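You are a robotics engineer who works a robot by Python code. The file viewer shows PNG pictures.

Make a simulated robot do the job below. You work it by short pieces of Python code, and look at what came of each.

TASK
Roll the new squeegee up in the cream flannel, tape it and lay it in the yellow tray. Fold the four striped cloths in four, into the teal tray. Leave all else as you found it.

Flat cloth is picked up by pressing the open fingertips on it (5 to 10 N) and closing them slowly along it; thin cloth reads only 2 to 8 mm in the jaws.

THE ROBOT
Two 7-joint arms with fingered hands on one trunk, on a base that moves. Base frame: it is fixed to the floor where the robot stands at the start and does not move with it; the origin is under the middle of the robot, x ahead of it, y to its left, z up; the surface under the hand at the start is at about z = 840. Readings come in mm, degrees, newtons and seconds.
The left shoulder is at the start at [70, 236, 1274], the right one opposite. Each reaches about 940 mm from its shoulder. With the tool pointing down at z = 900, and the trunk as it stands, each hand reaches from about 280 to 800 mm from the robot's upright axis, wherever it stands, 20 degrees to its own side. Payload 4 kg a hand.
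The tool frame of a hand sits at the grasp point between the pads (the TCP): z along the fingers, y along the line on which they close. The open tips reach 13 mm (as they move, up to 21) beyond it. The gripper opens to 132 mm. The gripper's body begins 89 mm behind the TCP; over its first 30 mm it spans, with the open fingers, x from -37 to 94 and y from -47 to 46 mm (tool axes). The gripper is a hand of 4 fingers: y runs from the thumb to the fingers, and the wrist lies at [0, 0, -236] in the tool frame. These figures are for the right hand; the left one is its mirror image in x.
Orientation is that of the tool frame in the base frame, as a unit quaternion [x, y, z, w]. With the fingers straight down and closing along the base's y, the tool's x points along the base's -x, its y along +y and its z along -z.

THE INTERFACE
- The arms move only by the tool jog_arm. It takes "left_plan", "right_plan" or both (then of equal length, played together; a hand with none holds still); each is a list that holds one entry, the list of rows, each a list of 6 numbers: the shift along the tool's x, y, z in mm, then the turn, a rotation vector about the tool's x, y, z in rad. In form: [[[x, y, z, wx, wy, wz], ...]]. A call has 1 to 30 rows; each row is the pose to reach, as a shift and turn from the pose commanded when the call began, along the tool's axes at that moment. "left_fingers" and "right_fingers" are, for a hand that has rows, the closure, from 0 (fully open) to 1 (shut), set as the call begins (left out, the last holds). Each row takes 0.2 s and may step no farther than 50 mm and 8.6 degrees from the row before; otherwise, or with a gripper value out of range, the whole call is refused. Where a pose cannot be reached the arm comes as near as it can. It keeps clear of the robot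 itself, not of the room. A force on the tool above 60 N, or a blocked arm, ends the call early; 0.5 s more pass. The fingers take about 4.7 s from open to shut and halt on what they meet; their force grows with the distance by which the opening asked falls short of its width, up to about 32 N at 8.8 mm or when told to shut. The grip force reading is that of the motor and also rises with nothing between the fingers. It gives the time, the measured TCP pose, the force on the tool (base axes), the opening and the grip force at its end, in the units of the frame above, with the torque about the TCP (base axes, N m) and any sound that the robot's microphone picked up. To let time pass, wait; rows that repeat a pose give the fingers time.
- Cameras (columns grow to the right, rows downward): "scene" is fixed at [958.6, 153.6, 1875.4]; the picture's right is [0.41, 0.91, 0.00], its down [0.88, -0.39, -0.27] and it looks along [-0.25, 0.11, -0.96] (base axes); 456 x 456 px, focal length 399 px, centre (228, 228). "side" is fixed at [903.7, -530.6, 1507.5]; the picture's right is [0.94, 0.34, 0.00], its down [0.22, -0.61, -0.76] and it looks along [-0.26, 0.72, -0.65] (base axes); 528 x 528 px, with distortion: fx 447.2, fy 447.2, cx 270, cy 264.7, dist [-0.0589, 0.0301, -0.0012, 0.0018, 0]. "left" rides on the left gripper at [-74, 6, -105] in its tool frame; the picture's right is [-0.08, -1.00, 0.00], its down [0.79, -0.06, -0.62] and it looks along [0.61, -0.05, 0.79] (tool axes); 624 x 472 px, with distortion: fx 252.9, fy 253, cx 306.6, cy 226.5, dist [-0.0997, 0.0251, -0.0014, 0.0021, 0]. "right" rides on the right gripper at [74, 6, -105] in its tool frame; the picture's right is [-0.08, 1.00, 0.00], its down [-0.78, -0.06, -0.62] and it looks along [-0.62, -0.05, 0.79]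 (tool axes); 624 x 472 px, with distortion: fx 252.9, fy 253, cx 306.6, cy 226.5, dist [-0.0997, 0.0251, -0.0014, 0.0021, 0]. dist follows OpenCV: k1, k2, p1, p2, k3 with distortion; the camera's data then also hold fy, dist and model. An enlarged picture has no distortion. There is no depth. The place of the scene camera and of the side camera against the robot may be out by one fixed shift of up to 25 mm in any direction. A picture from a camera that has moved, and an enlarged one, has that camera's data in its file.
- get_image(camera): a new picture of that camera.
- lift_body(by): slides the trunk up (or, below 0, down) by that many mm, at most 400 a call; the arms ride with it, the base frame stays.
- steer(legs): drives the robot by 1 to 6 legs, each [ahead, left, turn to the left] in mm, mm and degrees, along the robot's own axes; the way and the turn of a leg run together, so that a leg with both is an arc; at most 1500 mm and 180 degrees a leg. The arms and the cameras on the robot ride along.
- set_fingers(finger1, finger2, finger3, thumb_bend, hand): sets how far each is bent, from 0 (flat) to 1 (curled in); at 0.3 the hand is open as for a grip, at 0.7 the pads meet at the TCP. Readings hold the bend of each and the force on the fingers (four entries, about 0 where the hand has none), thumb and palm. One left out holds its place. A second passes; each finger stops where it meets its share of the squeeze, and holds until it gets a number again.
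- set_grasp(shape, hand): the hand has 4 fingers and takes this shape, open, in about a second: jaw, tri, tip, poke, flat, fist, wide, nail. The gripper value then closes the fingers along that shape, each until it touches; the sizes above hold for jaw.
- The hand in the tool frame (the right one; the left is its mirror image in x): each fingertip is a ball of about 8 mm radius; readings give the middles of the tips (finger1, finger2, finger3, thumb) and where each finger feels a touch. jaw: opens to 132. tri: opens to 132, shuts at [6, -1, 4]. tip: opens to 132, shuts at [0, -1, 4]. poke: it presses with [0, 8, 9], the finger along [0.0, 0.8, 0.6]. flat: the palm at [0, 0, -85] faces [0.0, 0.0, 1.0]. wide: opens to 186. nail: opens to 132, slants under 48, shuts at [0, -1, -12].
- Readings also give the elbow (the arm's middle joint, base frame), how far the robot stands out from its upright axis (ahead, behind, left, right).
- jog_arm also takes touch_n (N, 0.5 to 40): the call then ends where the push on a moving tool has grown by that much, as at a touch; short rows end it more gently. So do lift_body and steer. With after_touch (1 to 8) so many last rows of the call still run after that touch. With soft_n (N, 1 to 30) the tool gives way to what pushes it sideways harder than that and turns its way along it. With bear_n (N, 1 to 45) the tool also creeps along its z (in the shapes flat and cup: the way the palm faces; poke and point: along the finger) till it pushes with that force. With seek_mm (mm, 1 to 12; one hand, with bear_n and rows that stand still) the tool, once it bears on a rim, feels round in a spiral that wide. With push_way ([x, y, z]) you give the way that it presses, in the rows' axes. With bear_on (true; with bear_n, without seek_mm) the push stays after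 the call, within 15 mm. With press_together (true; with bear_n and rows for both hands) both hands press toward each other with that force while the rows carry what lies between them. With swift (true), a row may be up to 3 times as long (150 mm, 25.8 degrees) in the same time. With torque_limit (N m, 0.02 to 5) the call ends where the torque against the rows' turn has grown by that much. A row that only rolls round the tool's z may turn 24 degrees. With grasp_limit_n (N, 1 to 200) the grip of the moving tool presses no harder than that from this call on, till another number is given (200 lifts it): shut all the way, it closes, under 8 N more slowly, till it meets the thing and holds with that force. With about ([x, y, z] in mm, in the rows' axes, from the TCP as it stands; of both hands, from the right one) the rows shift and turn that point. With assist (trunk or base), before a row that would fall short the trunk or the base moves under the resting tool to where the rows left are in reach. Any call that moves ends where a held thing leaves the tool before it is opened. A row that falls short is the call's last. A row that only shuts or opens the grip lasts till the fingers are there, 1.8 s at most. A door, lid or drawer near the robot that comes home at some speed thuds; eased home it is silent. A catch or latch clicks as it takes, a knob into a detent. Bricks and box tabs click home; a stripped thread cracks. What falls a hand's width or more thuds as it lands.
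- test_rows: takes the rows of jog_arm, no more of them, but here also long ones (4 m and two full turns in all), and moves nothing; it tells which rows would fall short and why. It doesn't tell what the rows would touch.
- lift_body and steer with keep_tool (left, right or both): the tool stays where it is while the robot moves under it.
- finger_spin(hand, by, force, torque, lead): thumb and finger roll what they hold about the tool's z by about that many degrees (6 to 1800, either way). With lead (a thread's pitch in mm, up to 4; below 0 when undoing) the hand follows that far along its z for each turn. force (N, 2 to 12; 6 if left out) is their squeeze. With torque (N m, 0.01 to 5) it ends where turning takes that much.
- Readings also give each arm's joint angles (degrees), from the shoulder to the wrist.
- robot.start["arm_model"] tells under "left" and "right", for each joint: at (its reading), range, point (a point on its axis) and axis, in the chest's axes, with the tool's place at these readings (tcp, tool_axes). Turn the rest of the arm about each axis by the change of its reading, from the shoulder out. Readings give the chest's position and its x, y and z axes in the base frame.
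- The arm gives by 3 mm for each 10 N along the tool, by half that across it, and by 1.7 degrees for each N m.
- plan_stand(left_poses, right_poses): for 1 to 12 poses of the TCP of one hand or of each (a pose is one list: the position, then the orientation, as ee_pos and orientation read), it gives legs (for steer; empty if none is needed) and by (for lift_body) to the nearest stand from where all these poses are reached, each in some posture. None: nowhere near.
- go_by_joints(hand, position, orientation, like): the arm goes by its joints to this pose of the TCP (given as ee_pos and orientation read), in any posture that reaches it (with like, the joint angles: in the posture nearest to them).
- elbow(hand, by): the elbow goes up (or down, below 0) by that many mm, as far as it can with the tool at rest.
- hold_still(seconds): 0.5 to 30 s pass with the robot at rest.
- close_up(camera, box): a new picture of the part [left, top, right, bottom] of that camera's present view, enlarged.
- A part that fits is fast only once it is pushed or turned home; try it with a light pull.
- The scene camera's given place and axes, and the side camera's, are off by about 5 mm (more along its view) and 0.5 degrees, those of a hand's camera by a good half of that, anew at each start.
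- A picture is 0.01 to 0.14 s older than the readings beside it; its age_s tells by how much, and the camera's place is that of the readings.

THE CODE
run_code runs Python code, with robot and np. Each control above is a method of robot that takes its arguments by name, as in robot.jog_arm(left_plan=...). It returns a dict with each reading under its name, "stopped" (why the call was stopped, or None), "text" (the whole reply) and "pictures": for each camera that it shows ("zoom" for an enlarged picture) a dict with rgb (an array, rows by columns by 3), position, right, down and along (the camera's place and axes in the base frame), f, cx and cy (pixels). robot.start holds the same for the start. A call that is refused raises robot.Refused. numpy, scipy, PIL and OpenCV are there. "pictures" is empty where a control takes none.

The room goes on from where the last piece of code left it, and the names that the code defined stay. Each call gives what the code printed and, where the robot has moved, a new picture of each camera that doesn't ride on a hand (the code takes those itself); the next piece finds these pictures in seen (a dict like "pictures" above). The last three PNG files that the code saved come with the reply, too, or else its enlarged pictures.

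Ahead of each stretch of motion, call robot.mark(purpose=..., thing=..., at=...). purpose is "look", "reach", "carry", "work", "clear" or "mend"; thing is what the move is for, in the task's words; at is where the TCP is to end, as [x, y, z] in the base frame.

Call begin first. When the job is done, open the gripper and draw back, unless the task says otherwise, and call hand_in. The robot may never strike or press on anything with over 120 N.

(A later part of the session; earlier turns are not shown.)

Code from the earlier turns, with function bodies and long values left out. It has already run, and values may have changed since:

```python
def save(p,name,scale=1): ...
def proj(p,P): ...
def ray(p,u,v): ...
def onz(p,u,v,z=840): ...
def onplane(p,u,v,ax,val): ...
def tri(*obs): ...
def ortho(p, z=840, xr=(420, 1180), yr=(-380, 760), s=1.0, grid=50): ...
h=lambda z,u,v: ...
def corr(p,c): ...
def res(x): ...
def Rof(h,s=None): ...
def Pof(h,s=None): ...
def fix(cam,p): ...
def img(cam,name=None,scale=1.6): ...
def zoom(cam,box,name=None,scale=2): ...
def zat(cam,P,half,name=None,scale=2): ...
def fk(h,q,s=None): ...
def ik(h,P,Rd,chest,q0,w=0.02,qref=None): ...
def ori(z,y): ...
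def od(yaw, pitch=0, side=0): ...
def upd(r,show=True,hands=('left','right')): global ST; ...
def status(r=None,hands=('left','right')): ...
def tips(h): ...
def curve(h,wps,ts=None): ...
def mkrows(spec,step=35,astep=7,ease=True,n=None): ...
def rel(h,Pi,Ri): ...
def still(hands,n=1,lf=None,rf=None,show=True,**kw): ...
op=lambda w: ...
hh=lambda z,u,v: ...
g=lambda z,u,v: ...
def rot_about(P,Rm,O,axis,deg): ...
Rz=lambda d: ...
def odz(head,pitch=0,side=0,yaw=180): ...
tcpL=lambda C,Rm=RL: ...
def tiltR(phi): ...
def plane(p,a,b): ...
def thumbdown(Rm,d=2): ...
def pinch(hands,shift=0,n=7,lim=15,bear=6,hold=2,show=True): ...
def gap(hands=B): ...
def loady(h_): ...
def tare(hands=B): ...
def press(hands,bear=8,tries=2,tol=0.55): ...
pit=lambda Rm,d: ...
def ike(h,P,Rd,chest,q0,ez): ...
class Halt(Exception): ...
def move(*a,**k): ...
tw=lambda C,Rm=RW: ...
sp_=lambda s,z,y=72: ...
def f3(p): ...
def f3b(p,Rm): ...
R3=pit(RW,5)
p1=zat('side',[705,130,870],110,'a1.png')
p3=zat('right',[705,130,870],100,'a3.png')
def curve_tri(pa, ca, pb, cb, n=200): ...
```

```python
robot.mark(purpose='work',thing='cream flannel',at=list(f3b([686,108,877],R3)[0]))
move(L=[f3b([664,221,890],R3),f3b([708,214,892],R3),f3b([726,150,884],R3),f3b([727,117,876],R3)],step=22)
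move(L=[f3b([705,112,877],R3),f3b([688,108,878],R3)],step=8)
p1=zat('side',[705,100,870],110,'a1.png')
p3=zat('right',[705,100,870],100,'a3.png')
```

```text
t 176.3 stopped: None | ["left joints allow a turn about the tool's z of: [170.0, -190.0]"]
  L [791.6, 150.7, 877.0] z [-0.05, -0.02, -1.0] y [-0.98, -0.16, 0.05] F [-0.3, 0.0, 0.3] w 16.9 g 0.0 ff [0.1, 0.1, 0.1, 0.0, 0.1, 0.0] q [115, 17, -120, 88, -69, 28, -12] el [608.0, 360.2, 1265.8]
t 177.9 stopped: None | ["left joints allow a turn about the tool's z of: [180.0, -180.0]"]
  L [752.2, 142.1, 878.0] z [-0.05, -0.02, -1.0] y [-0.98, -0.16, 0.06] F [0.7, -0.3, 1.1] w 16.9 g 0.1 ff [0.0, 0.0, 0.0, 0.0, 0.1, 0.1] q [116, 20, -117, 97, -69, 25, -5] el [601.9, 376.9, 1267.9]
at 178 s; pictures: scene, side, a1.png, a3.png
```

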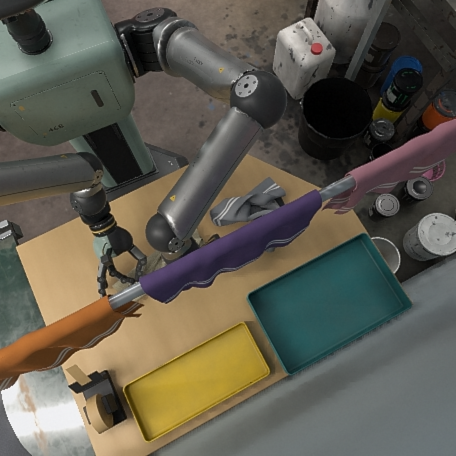

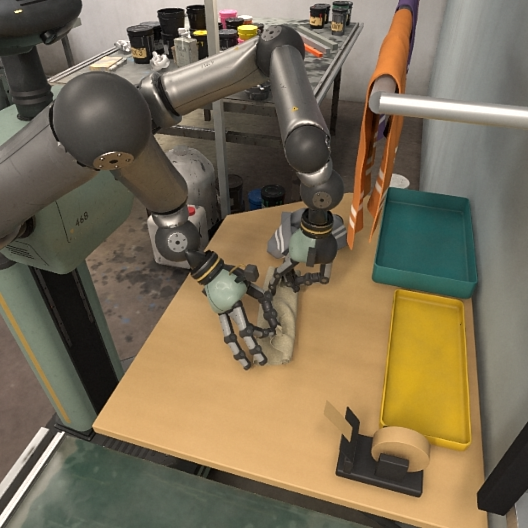

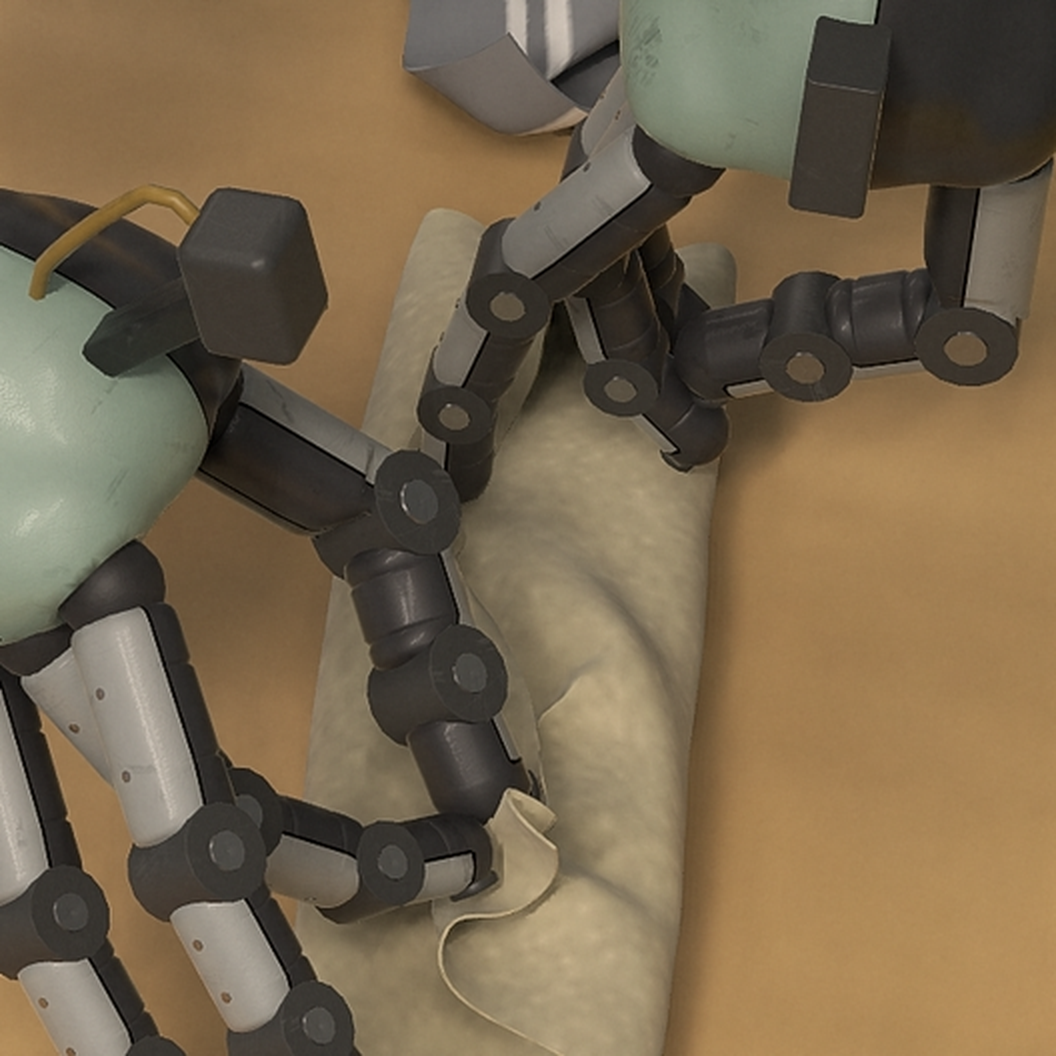

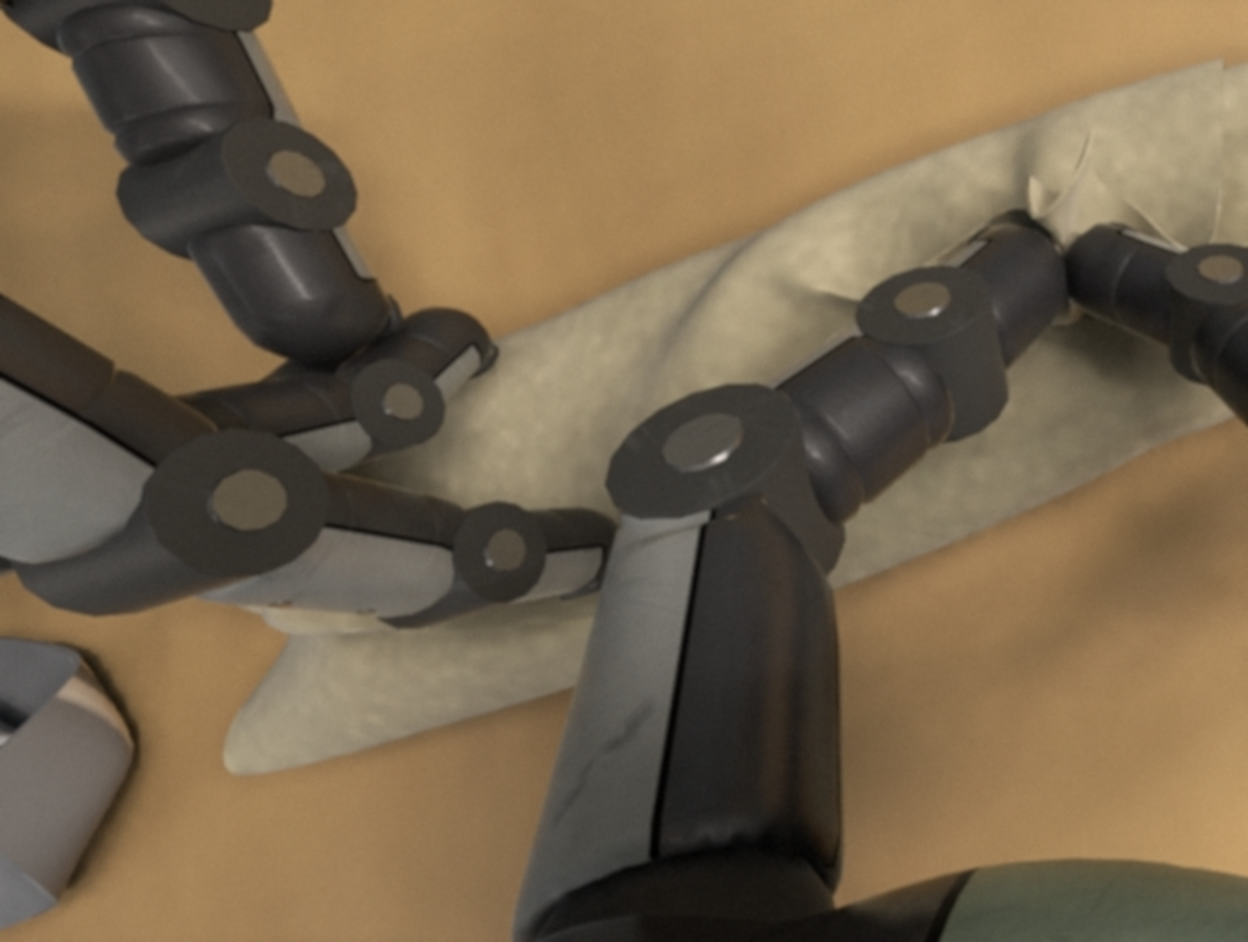

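```python
p1=zat('side',[690,120,875],55,'a1.png')
p2=zat('scene',[700,110,870],110,'a2.png')
p3=img('left','a3.png')
```

```text
at 178 s; pictures: a1.png, a2.png, a3.png
```

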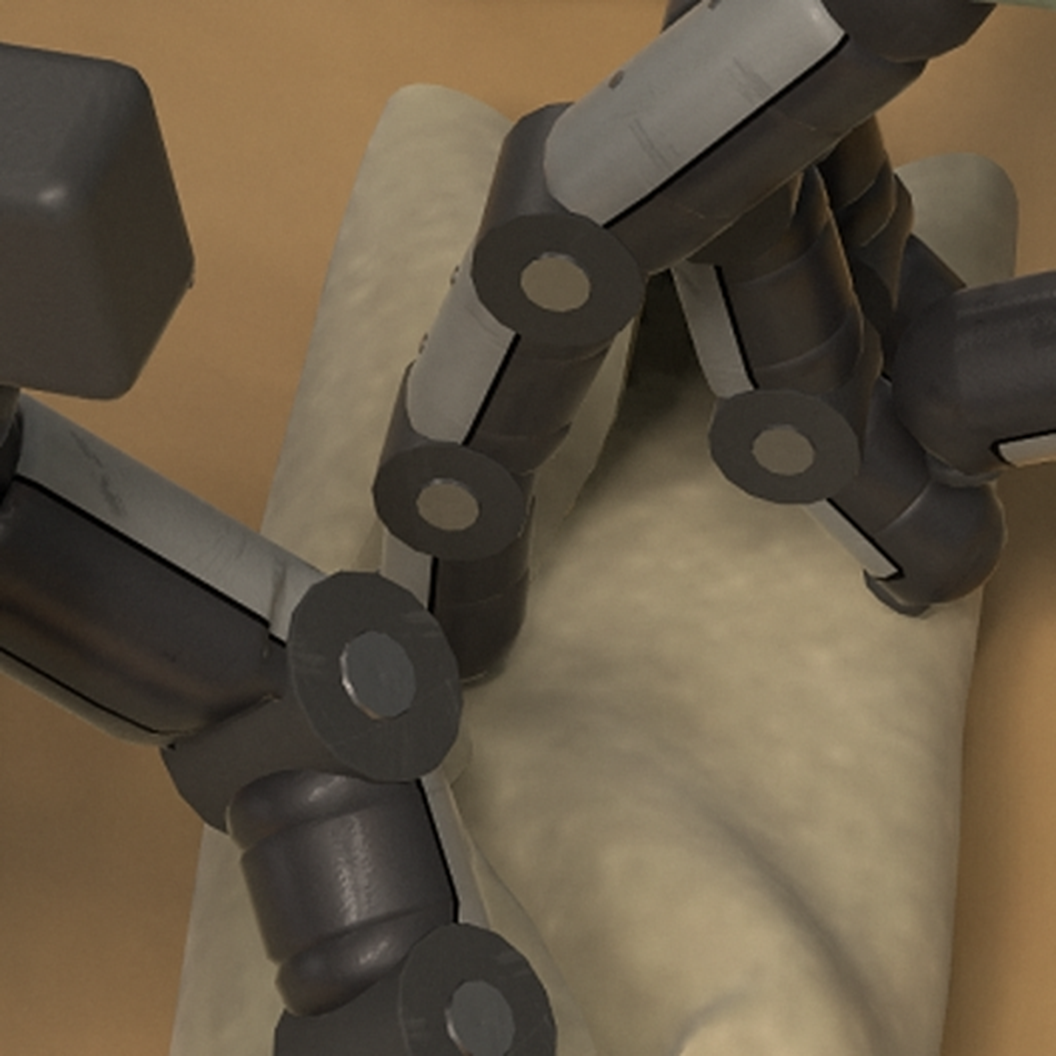

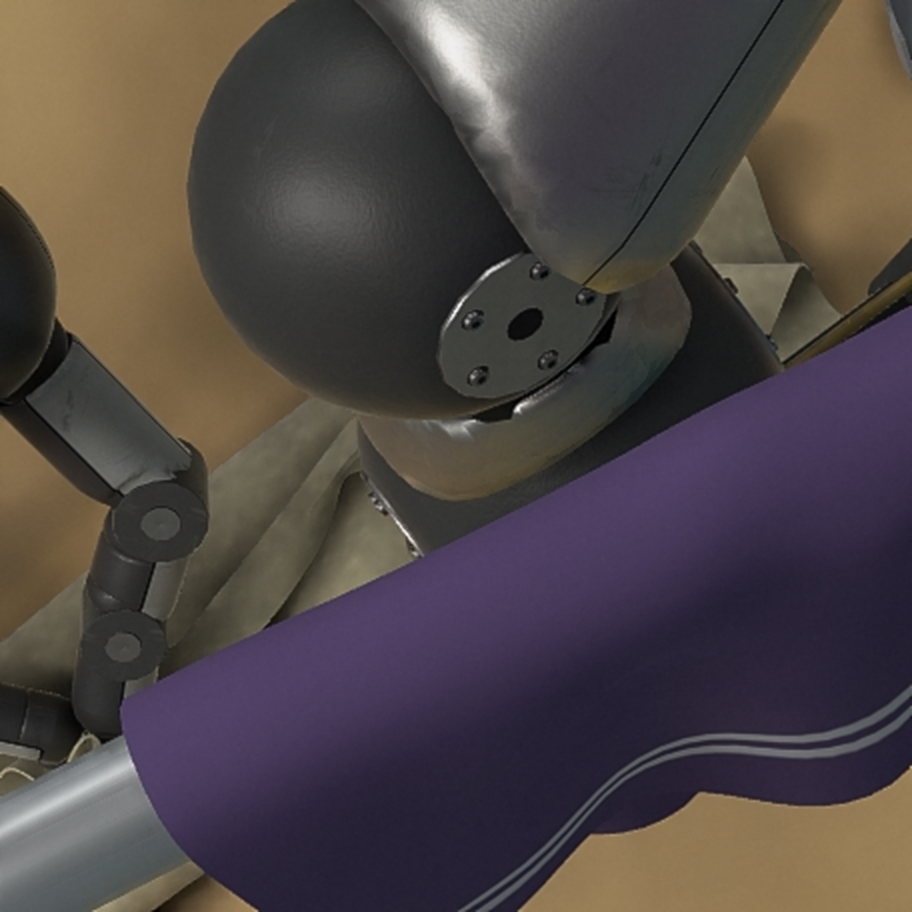

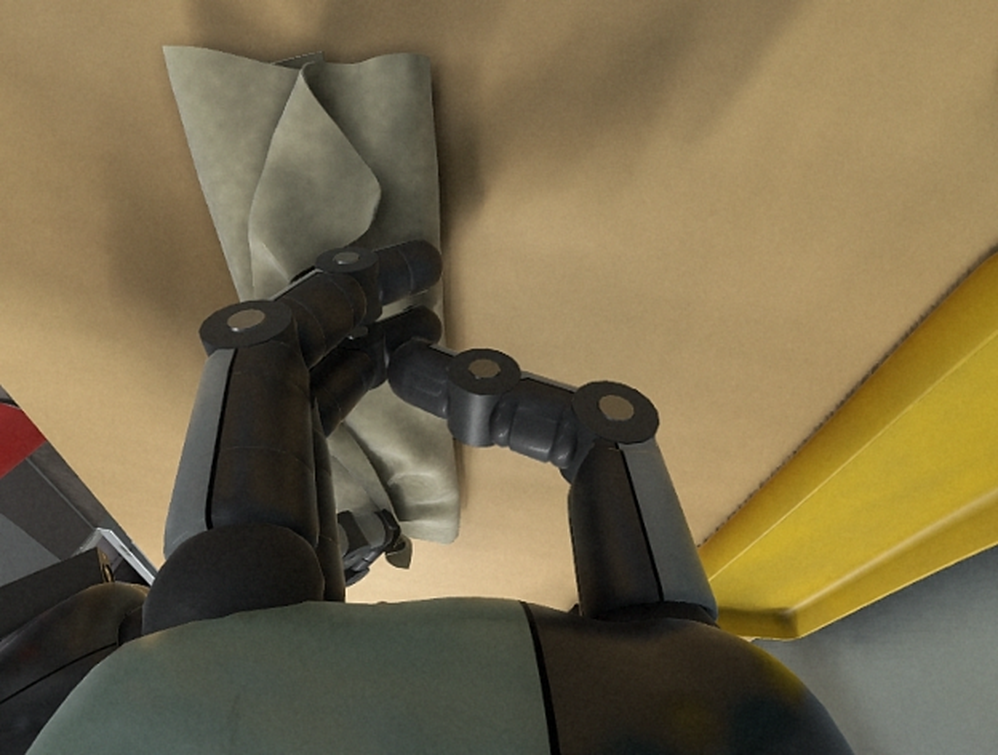

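```python
robot.mark(purpose='clear',thing='cream flannel',at=[712,-10,935])
print(op(30),op(45))
still(['right'],n=3,rf=op(30))
RT=odz(3.5,38); zt=RT[:,2]
TIP=np.array([862.7,-174,966.])
SO=TIP-45*zt
print(RT,SO)
move(R=[(np.array([708,-8,925.]),Rof('right')),(np.array([760,-110,985.]),odz(3.5,40,0,215)),(SO,RT)],rf=op(40),step=35,test=True)
```

```text
0.7727272727272727 0.6590909090909092
t 179.3 stopped: None | ["right joints allow a turn about the tool's z of: [210.0, -130.0]"]
  R [721.4, 2.4, 886.3] z [0.72, -0.0, -0.69] y [-0.07, -1.0, -0.06] F [0.3, 0.2, 0.5] w 29.6 g 0.0 ff [0.1, 0.1, 0.0, 0.0, 0.0, 0.0] q [127, -2, -125, 133, -70, -30, -42] el [581.1, -149.0, 1328.0]
[[ 0.1 -0.8  0.6]
 [-1.  -0.   0. ]
 [-0.  -0.6 -0.8]] [ 835.  -175.7 1001.5]
rows 15 every row is in reach
right fingertips at the last pose, as now bent (base frame): [[749.0, -205.0, 947.0], [821.0, -177.0, 983.0], [747.0, -159.0, 948.0], [858.0, -175.0, 1013.0]]
at 179 s; pictures: scene, side
```

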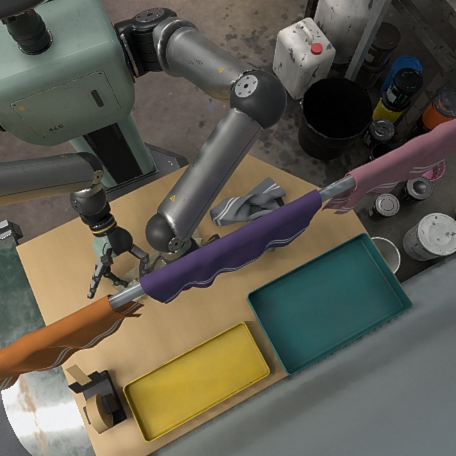

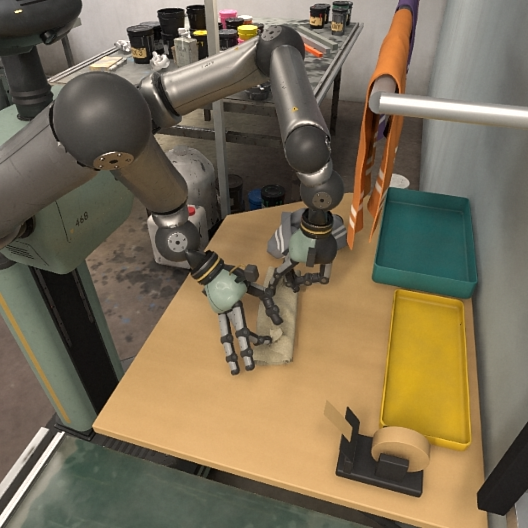

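```python
robot.mark(purpose='reach',thing='tape',at=list(SO))
move(R=[(np.array([708,-8,925.]),Rof('right')),(np.array([760,-110,985.]),odz(3.5,40,0,215)),(SO,RT)],rf=op(40),step=35)
p1=zat('side',[700,80,870],150,'a1.png')
p2=zat('right',[875,-174,950],55,'a2.png')
p3=zat('side',[860,-174,965],70,'a3.png')
```

```text
t 183.3 stopped: None | ["right joints allow a turn about the tool's z of: [200.0, -150.0]"]
  R [835.8, -176.2, 1001.0] z [0.61, 0.04, -0.79] y [-0.79, -0.05, -0.61] F [0.2, 0.1, 0.4] w 39.0 g 0.1 ff [0.1, 0.1, 0.0, 0.0, 0.1, 0.1] q [135, 46, -124, 119, -60, -8, -24] el [487.9, -420.0, 1304.9]
at 183 s; pictures: scene, side, a1.png, a2.png, a3.png
```

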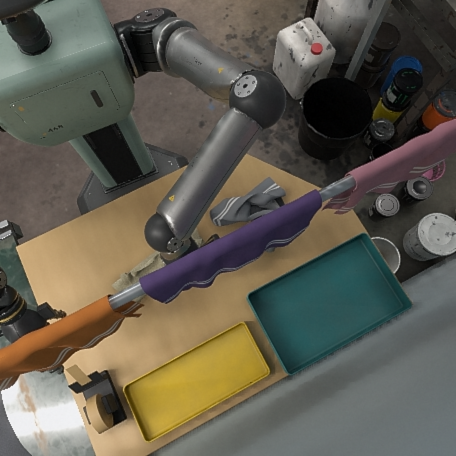

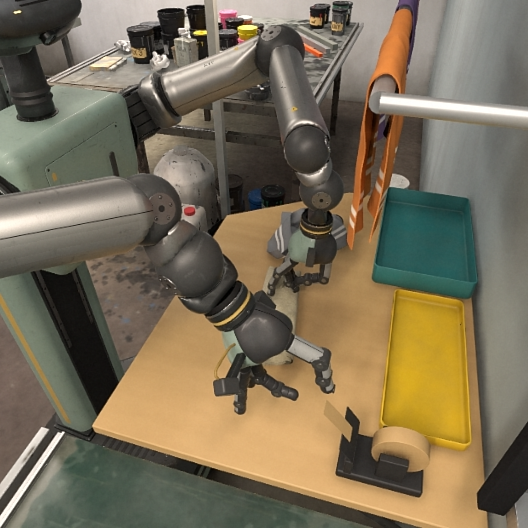

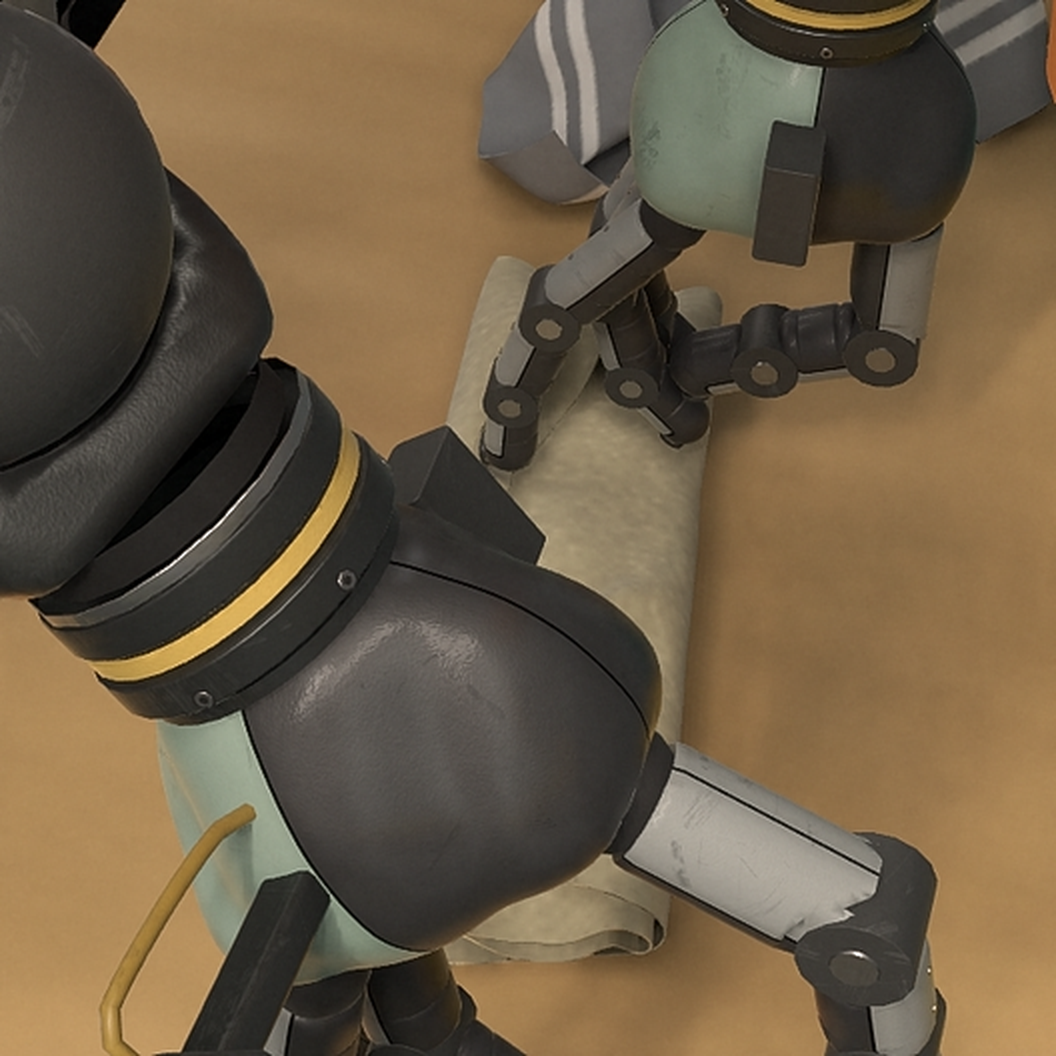

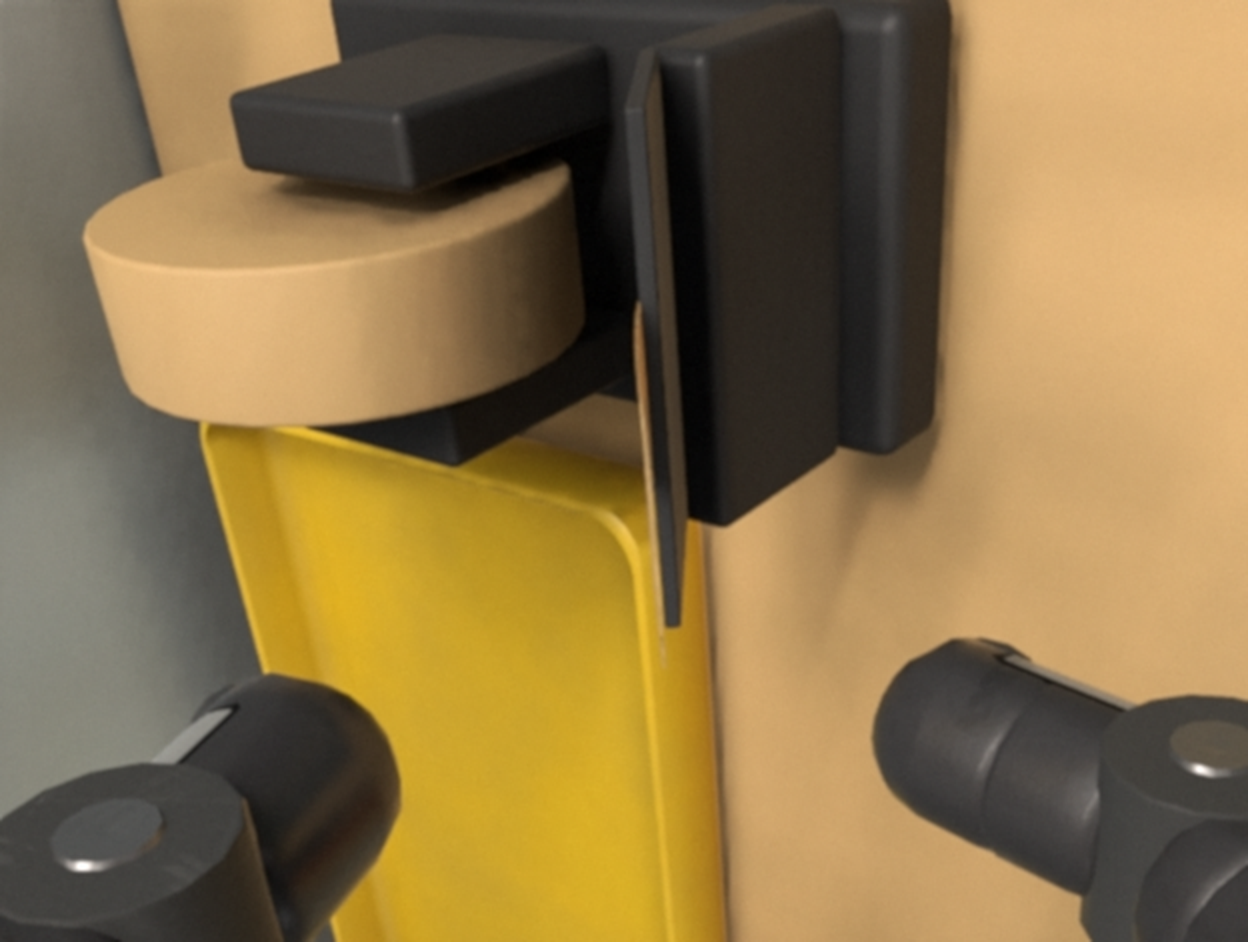

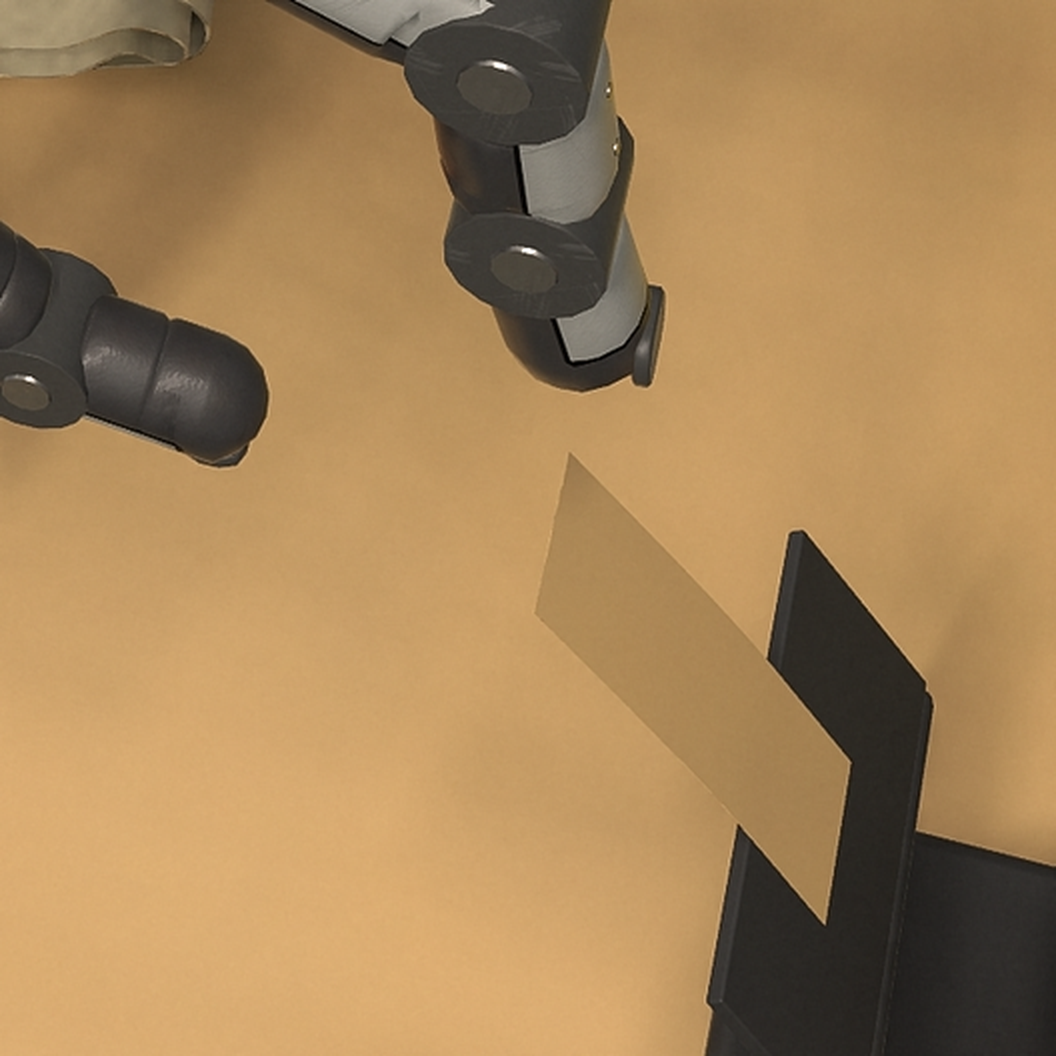

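```python
c1,e=tri(hh(p2,664,668),hh(p3,570,453)); print(c1,e)
c2,e=tri(hh(p2,638,303),hh(p3,825,925)); print(c2,e)
for c in (c1,c2,TIP): print(Rof('right').T@(c-Pof('right')))
# where the tips are seen vs told
t=tips('right'); print(t)
print(tri(hh(p2,945,735),hh(p3,215,395)), tri(hh(p2,310,770),hh(p3,575,335)))
```

```text
[ 861.5 -159.6  961.8] [0.4, 0.4]
[ 906.6 -178.   905.4] [2.2, 2.2]
[-14.8   2.9  47.4]
[  6.6   2.9 118.8]
[-0.4  0.1 44.2]
[[ 748.6 -205.2  946.8]
 [ 816.3 -177.2  979.4]
 [ 745.4 -159.   947. ]
 [ 862.1 -174.3 1016.5]]
(array([ 817.8, -177.9,  979.2]), [0.3, 0.3]) (array([ 862.1, -175.9, 1012.4]), [0.2, 0.2])
at 183 s; pictures: none, as the robot has not moved
```

```python
PG=Pof('right')+Rof('right')@np.array([-3.2,2.5,51.5]); print(PG)
robot.mark(purpose='reach',thing='tape',at=list(PG))
move(R=[(PG,RT)],rf=op(26),step=18)
still(['right'],n=6,rf=1.0,grasp_limit_n=12)
print(tips('right'),gap('right'))
p2=zat('right',[875,-174,950],55,'a2.png')
p3=zat('side',[870,-174,955],70,'a3.png')
```

```text
[ 865.1 -171.   958.8]
t 184.8 stopped: None | ["right joints allow a turn about the tool's z of: [200.0, -150.0]"]
  R [865.2, -170.8, 959.3] z [0.62, 0.04, -0.79] y [-0.78, -0.05, -0.62] F [0.0, 0.1, 0.6] w 23.9 g 0.0 ff [0.1, 0.0, 0.1, 0.0, 0.0, 0.0] q [128, 43, -125, 114, -55, -13, -26] el [517.0, -407.1, 1287.0]
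t 187.3 stopped: None | ["right joints allow a turn about the tool's z of: [200.0, -150.0]"]
  R [865.1, -170.8, 959.5] z [0.62, 0.04, -0.79] y [-0.79, -0.05, -0.62] F [-0.1, 0.1, 0.7] w 0.0 g 2.3 ff [0.1, 0.1, 0.0, 0.0, 0.1, 0.0] q [128, 43, -125, 114, -55, -13, -26] el [515.9, -406.9, 1287.1]
Traceback (most recent call last):
  File "code82", line 5, in <module>
    print(tips('right'),gap('right'))
                        ~~~^^^^^^^^^
  File "code46", line 11, in gap
    t=np.array(ST[h_+'_fingertips']); print(h_,'gap',np.linalg.norm(t[1]-t[3]).round(1),t[[1,3]].tolist(),'g',ST[h_+'_finger_force'])
               ~~^^^^^^^^^^^^^^^^^^
KeyError: 'r_fingertips'
at 187 s; pictures: scene, side
```

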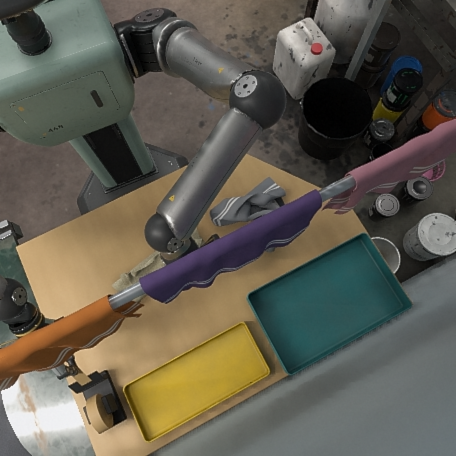

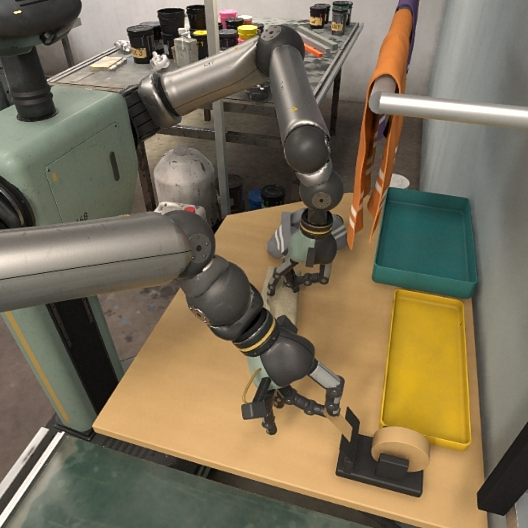

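```python
gap(['right'])
p2=zat('right',[870,-172,955],40,'a2.png')
p3=zat('side',[870,-174,955],60,'a3.png')
```

```text
right gap 14.2 [[0.4, 7.2, 6.0], [-0.4, -6.7, 3.2]] g 2.3
at 187 s; pictures: a2.png, a3.png
```

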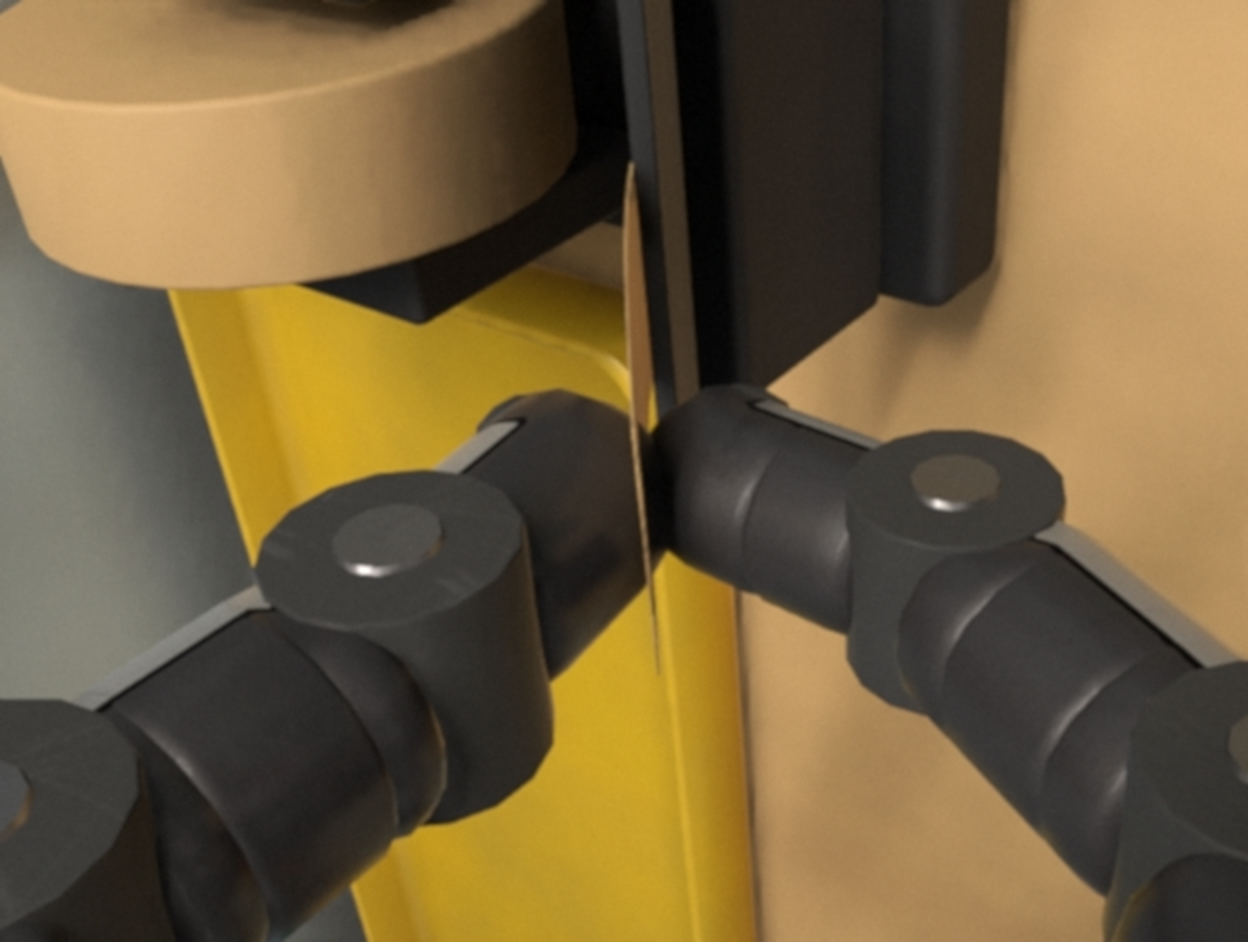

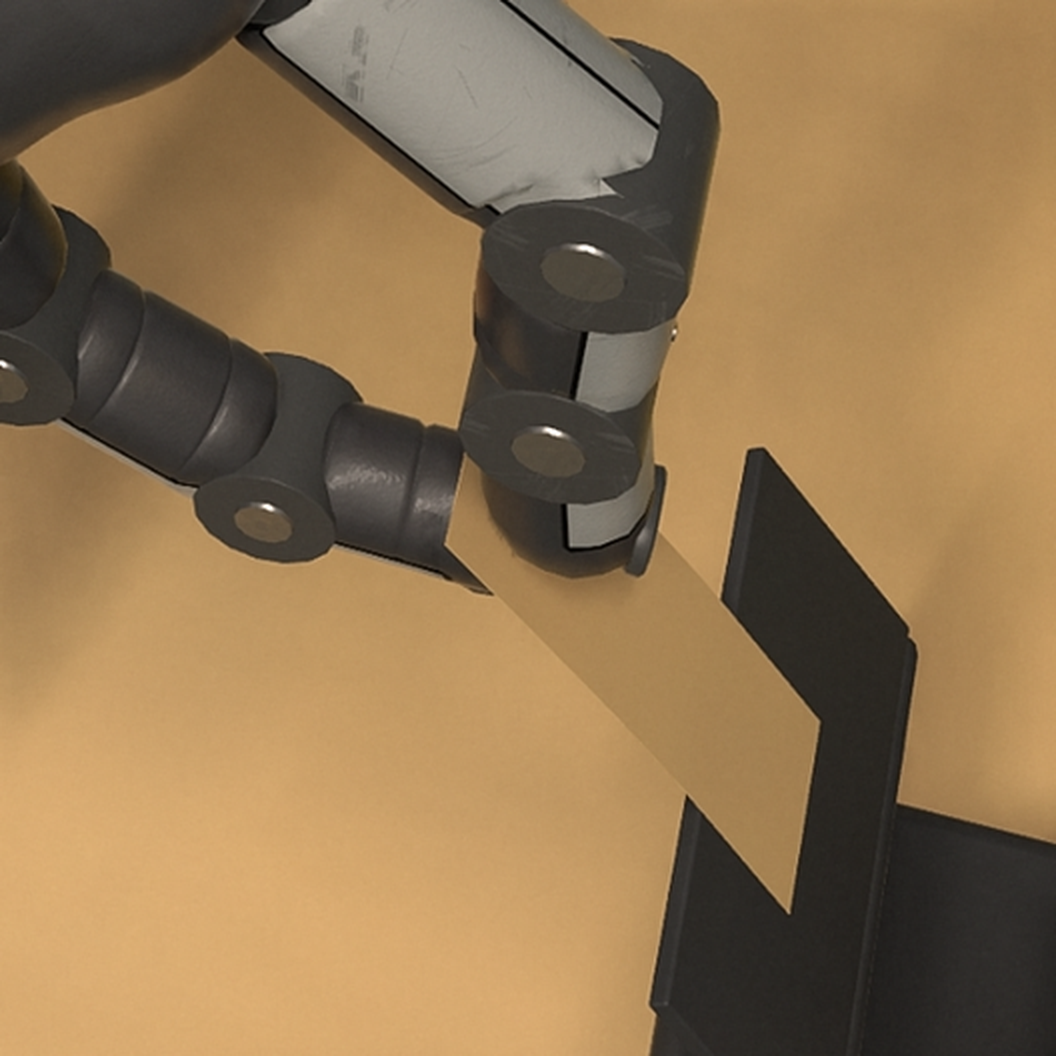

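```python
P0=Pof('right').copy()
W=[P0+RT@np.array(d,float) for d in ([0,0,0.5],[0,-15,2],[0,-35,5],[0,-58,-2])]
robot.mark(purpose='work',thing='tape',at=list(W[-1]))
move(R=[(w,RT) for w in W],step=7,rf=1.0,grasp_limit_n=15)
gap(['right'])
p2=zat('right',Pof('right')+30*zt,50,'a2.png')
p3=zat('side',Pof('right')+30*zt,80,'a3.png')
```

```text
t 189.8 stopped: None | ["right joints allow a turn about the tool's z of: [210.0, -150.0]"]
  R [909.6, -167.8, 996.4] z [0.62, 0.04, -0.79] y [-0.79, -0.05, -0.62] F [0.1, 0.5, 0.4] w 0.0 g 15.1 ff [0.0, 0.0, 0.0, 0.0, 0.0, 0.1] q [129, 39, -124, 104, -55, -6, -30] el [527.1, -385.0, 1300.9]
right gap 17.0 [[0.0, 9.5, 5.8], [-0.5, -7.4, 3.7]] g 15.1
at 190 s; pictures: scene, side, a2.png, a3.png
```

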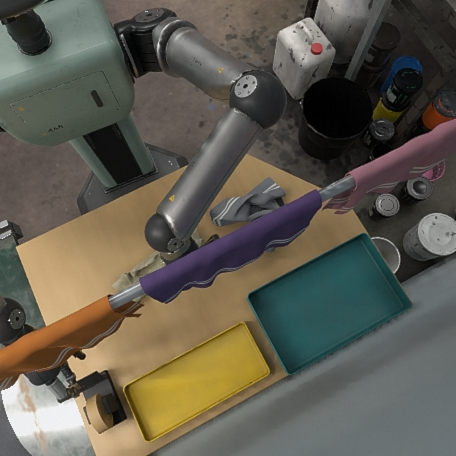

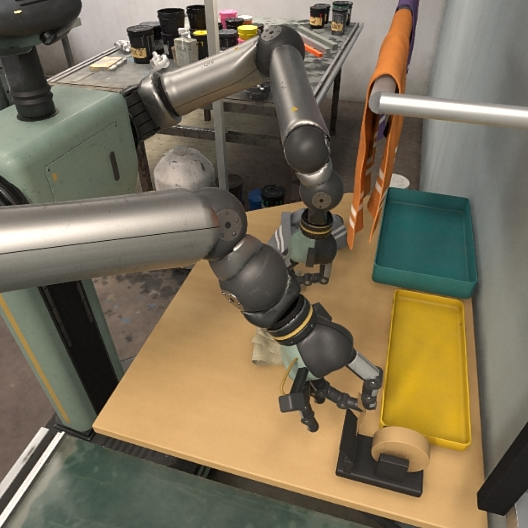

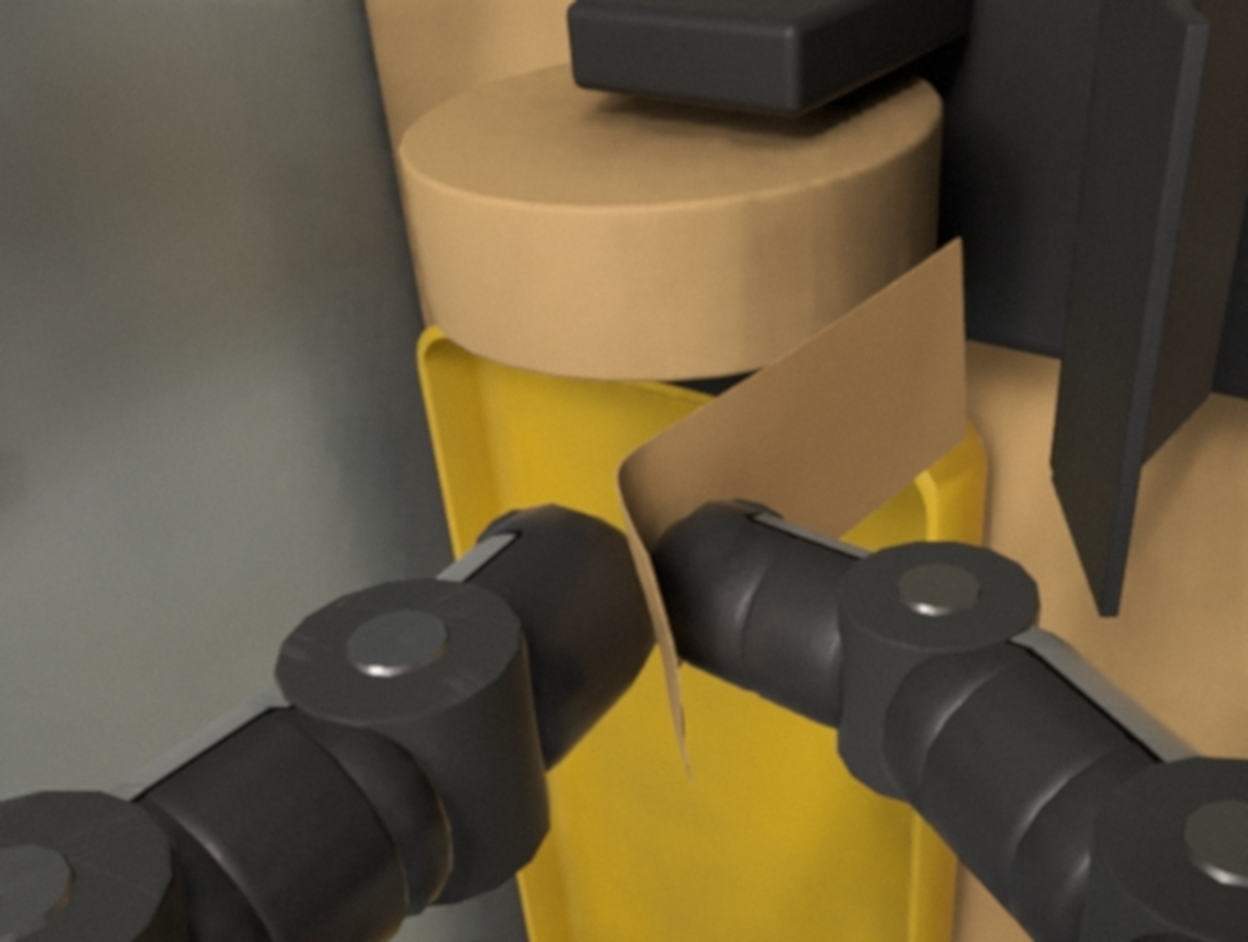

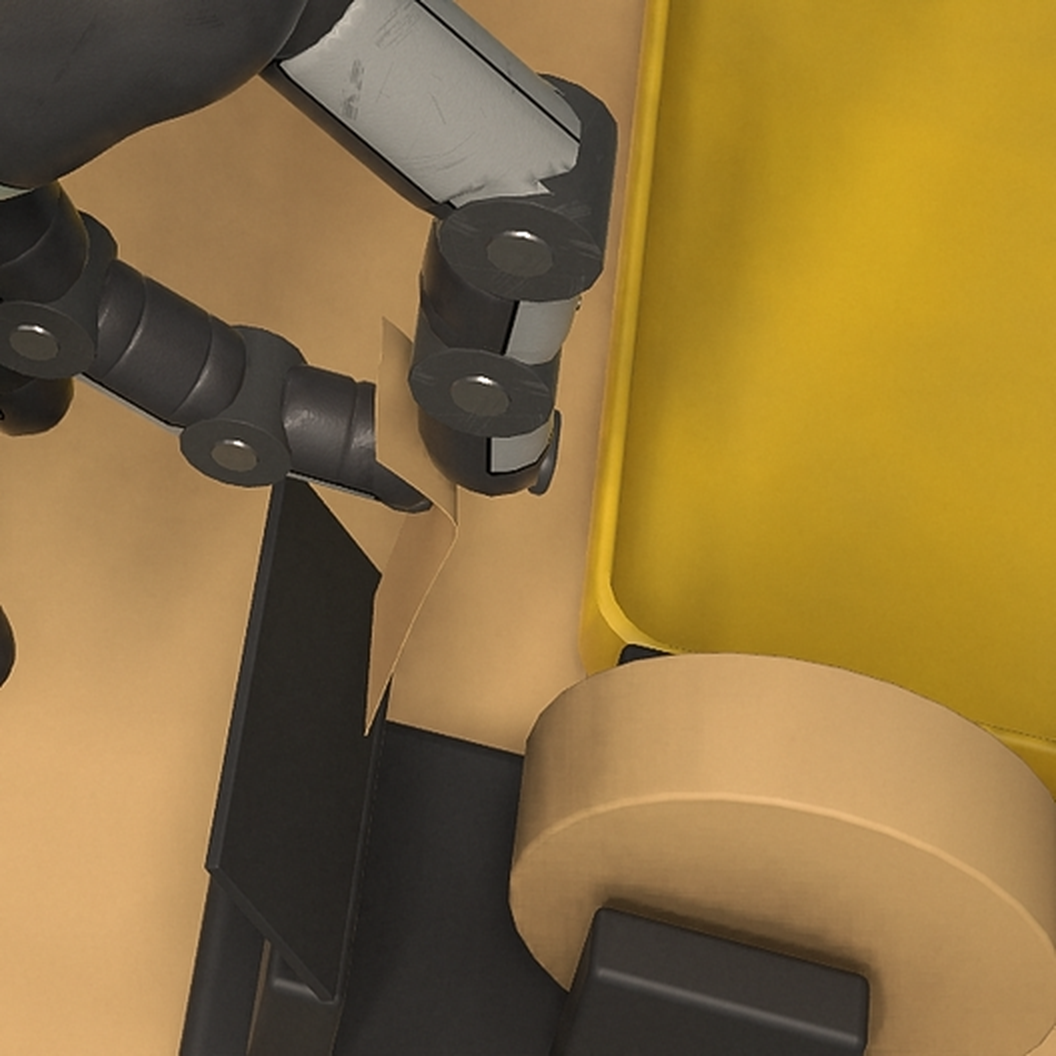

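```python
Rr=Rof('right');Pr=Pof('right')
for nm,a,b in (('end R',(962,238),(367,735)),('end L',(968,425),(378,585)),('kink R',(620,470),(457,524)),('tip R',(692,778),(377,460)),('tip L',(680,665),(385,318))):
    c,e=tri(hh(p2,*a),hh(p3,*b)); print(nm,c,e,Rr.T@(c-Pr))
```

```text
end R [ 912.4 -182.7  931.5] [0.7, 0.7] [15.  38.6 52.2]
end L [ 909.2 -158.6  930.7] [1.8, 1.8] [-9.2 40.4 51.8]
kink R [ 917.8 -178.3  986.5] [0.1, 0.1] [11.   0.2 12.4]
tip R [ 900.7 -171.6 1000.5] [9.3, 9.3] [ 3.2  4.6 -8.9]
tip L [ 903.3 -162.4  997.8] [5.1, 5.1] [-5.8  3.8 -4.8]
at 190 s; pictures: none, as the robot has not moved
```

```python
RL=odz(10.5,45)
robot.mark(purpose='carry',thing='tape',at=[760,-40,975])
move(R=[(np.array([880,-150,1015.]),odz(5,40)),(np.array([760,-40,975.]),RL)],step=28)
gap(['right'])
p1=zat('side',[715,60,885],150,'a1.png')
p2=img('right','a2.png')
p3=zat('right',[705,70,868],110,'a3.png')
```

```text
t 192.1 stopped: None | ["right joints allow a turn about the tool's z of: [170.0, -180.0]"]
  R [760.2, -39.6, 974.9] z [0.69, 0.13, -0.71] y [-0.7, -0.12, -0.71] F [0.1, 0.2, 0.4] w 0.0 g 15.1 ff [0.0, 0.0, 0.0, 0.0, 0.1, 0.0] q [132, 28, -118, 135, -62, -23, 3] el [540.0, -327.0, 1337.1]
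right gap 15.6 [[0.2, 8.0, 5.9], [-0.5, -7.4, 3.7]] g 15.1
at 192 s; pictures: scene, side, a1.png, a2.png, a3.png
```

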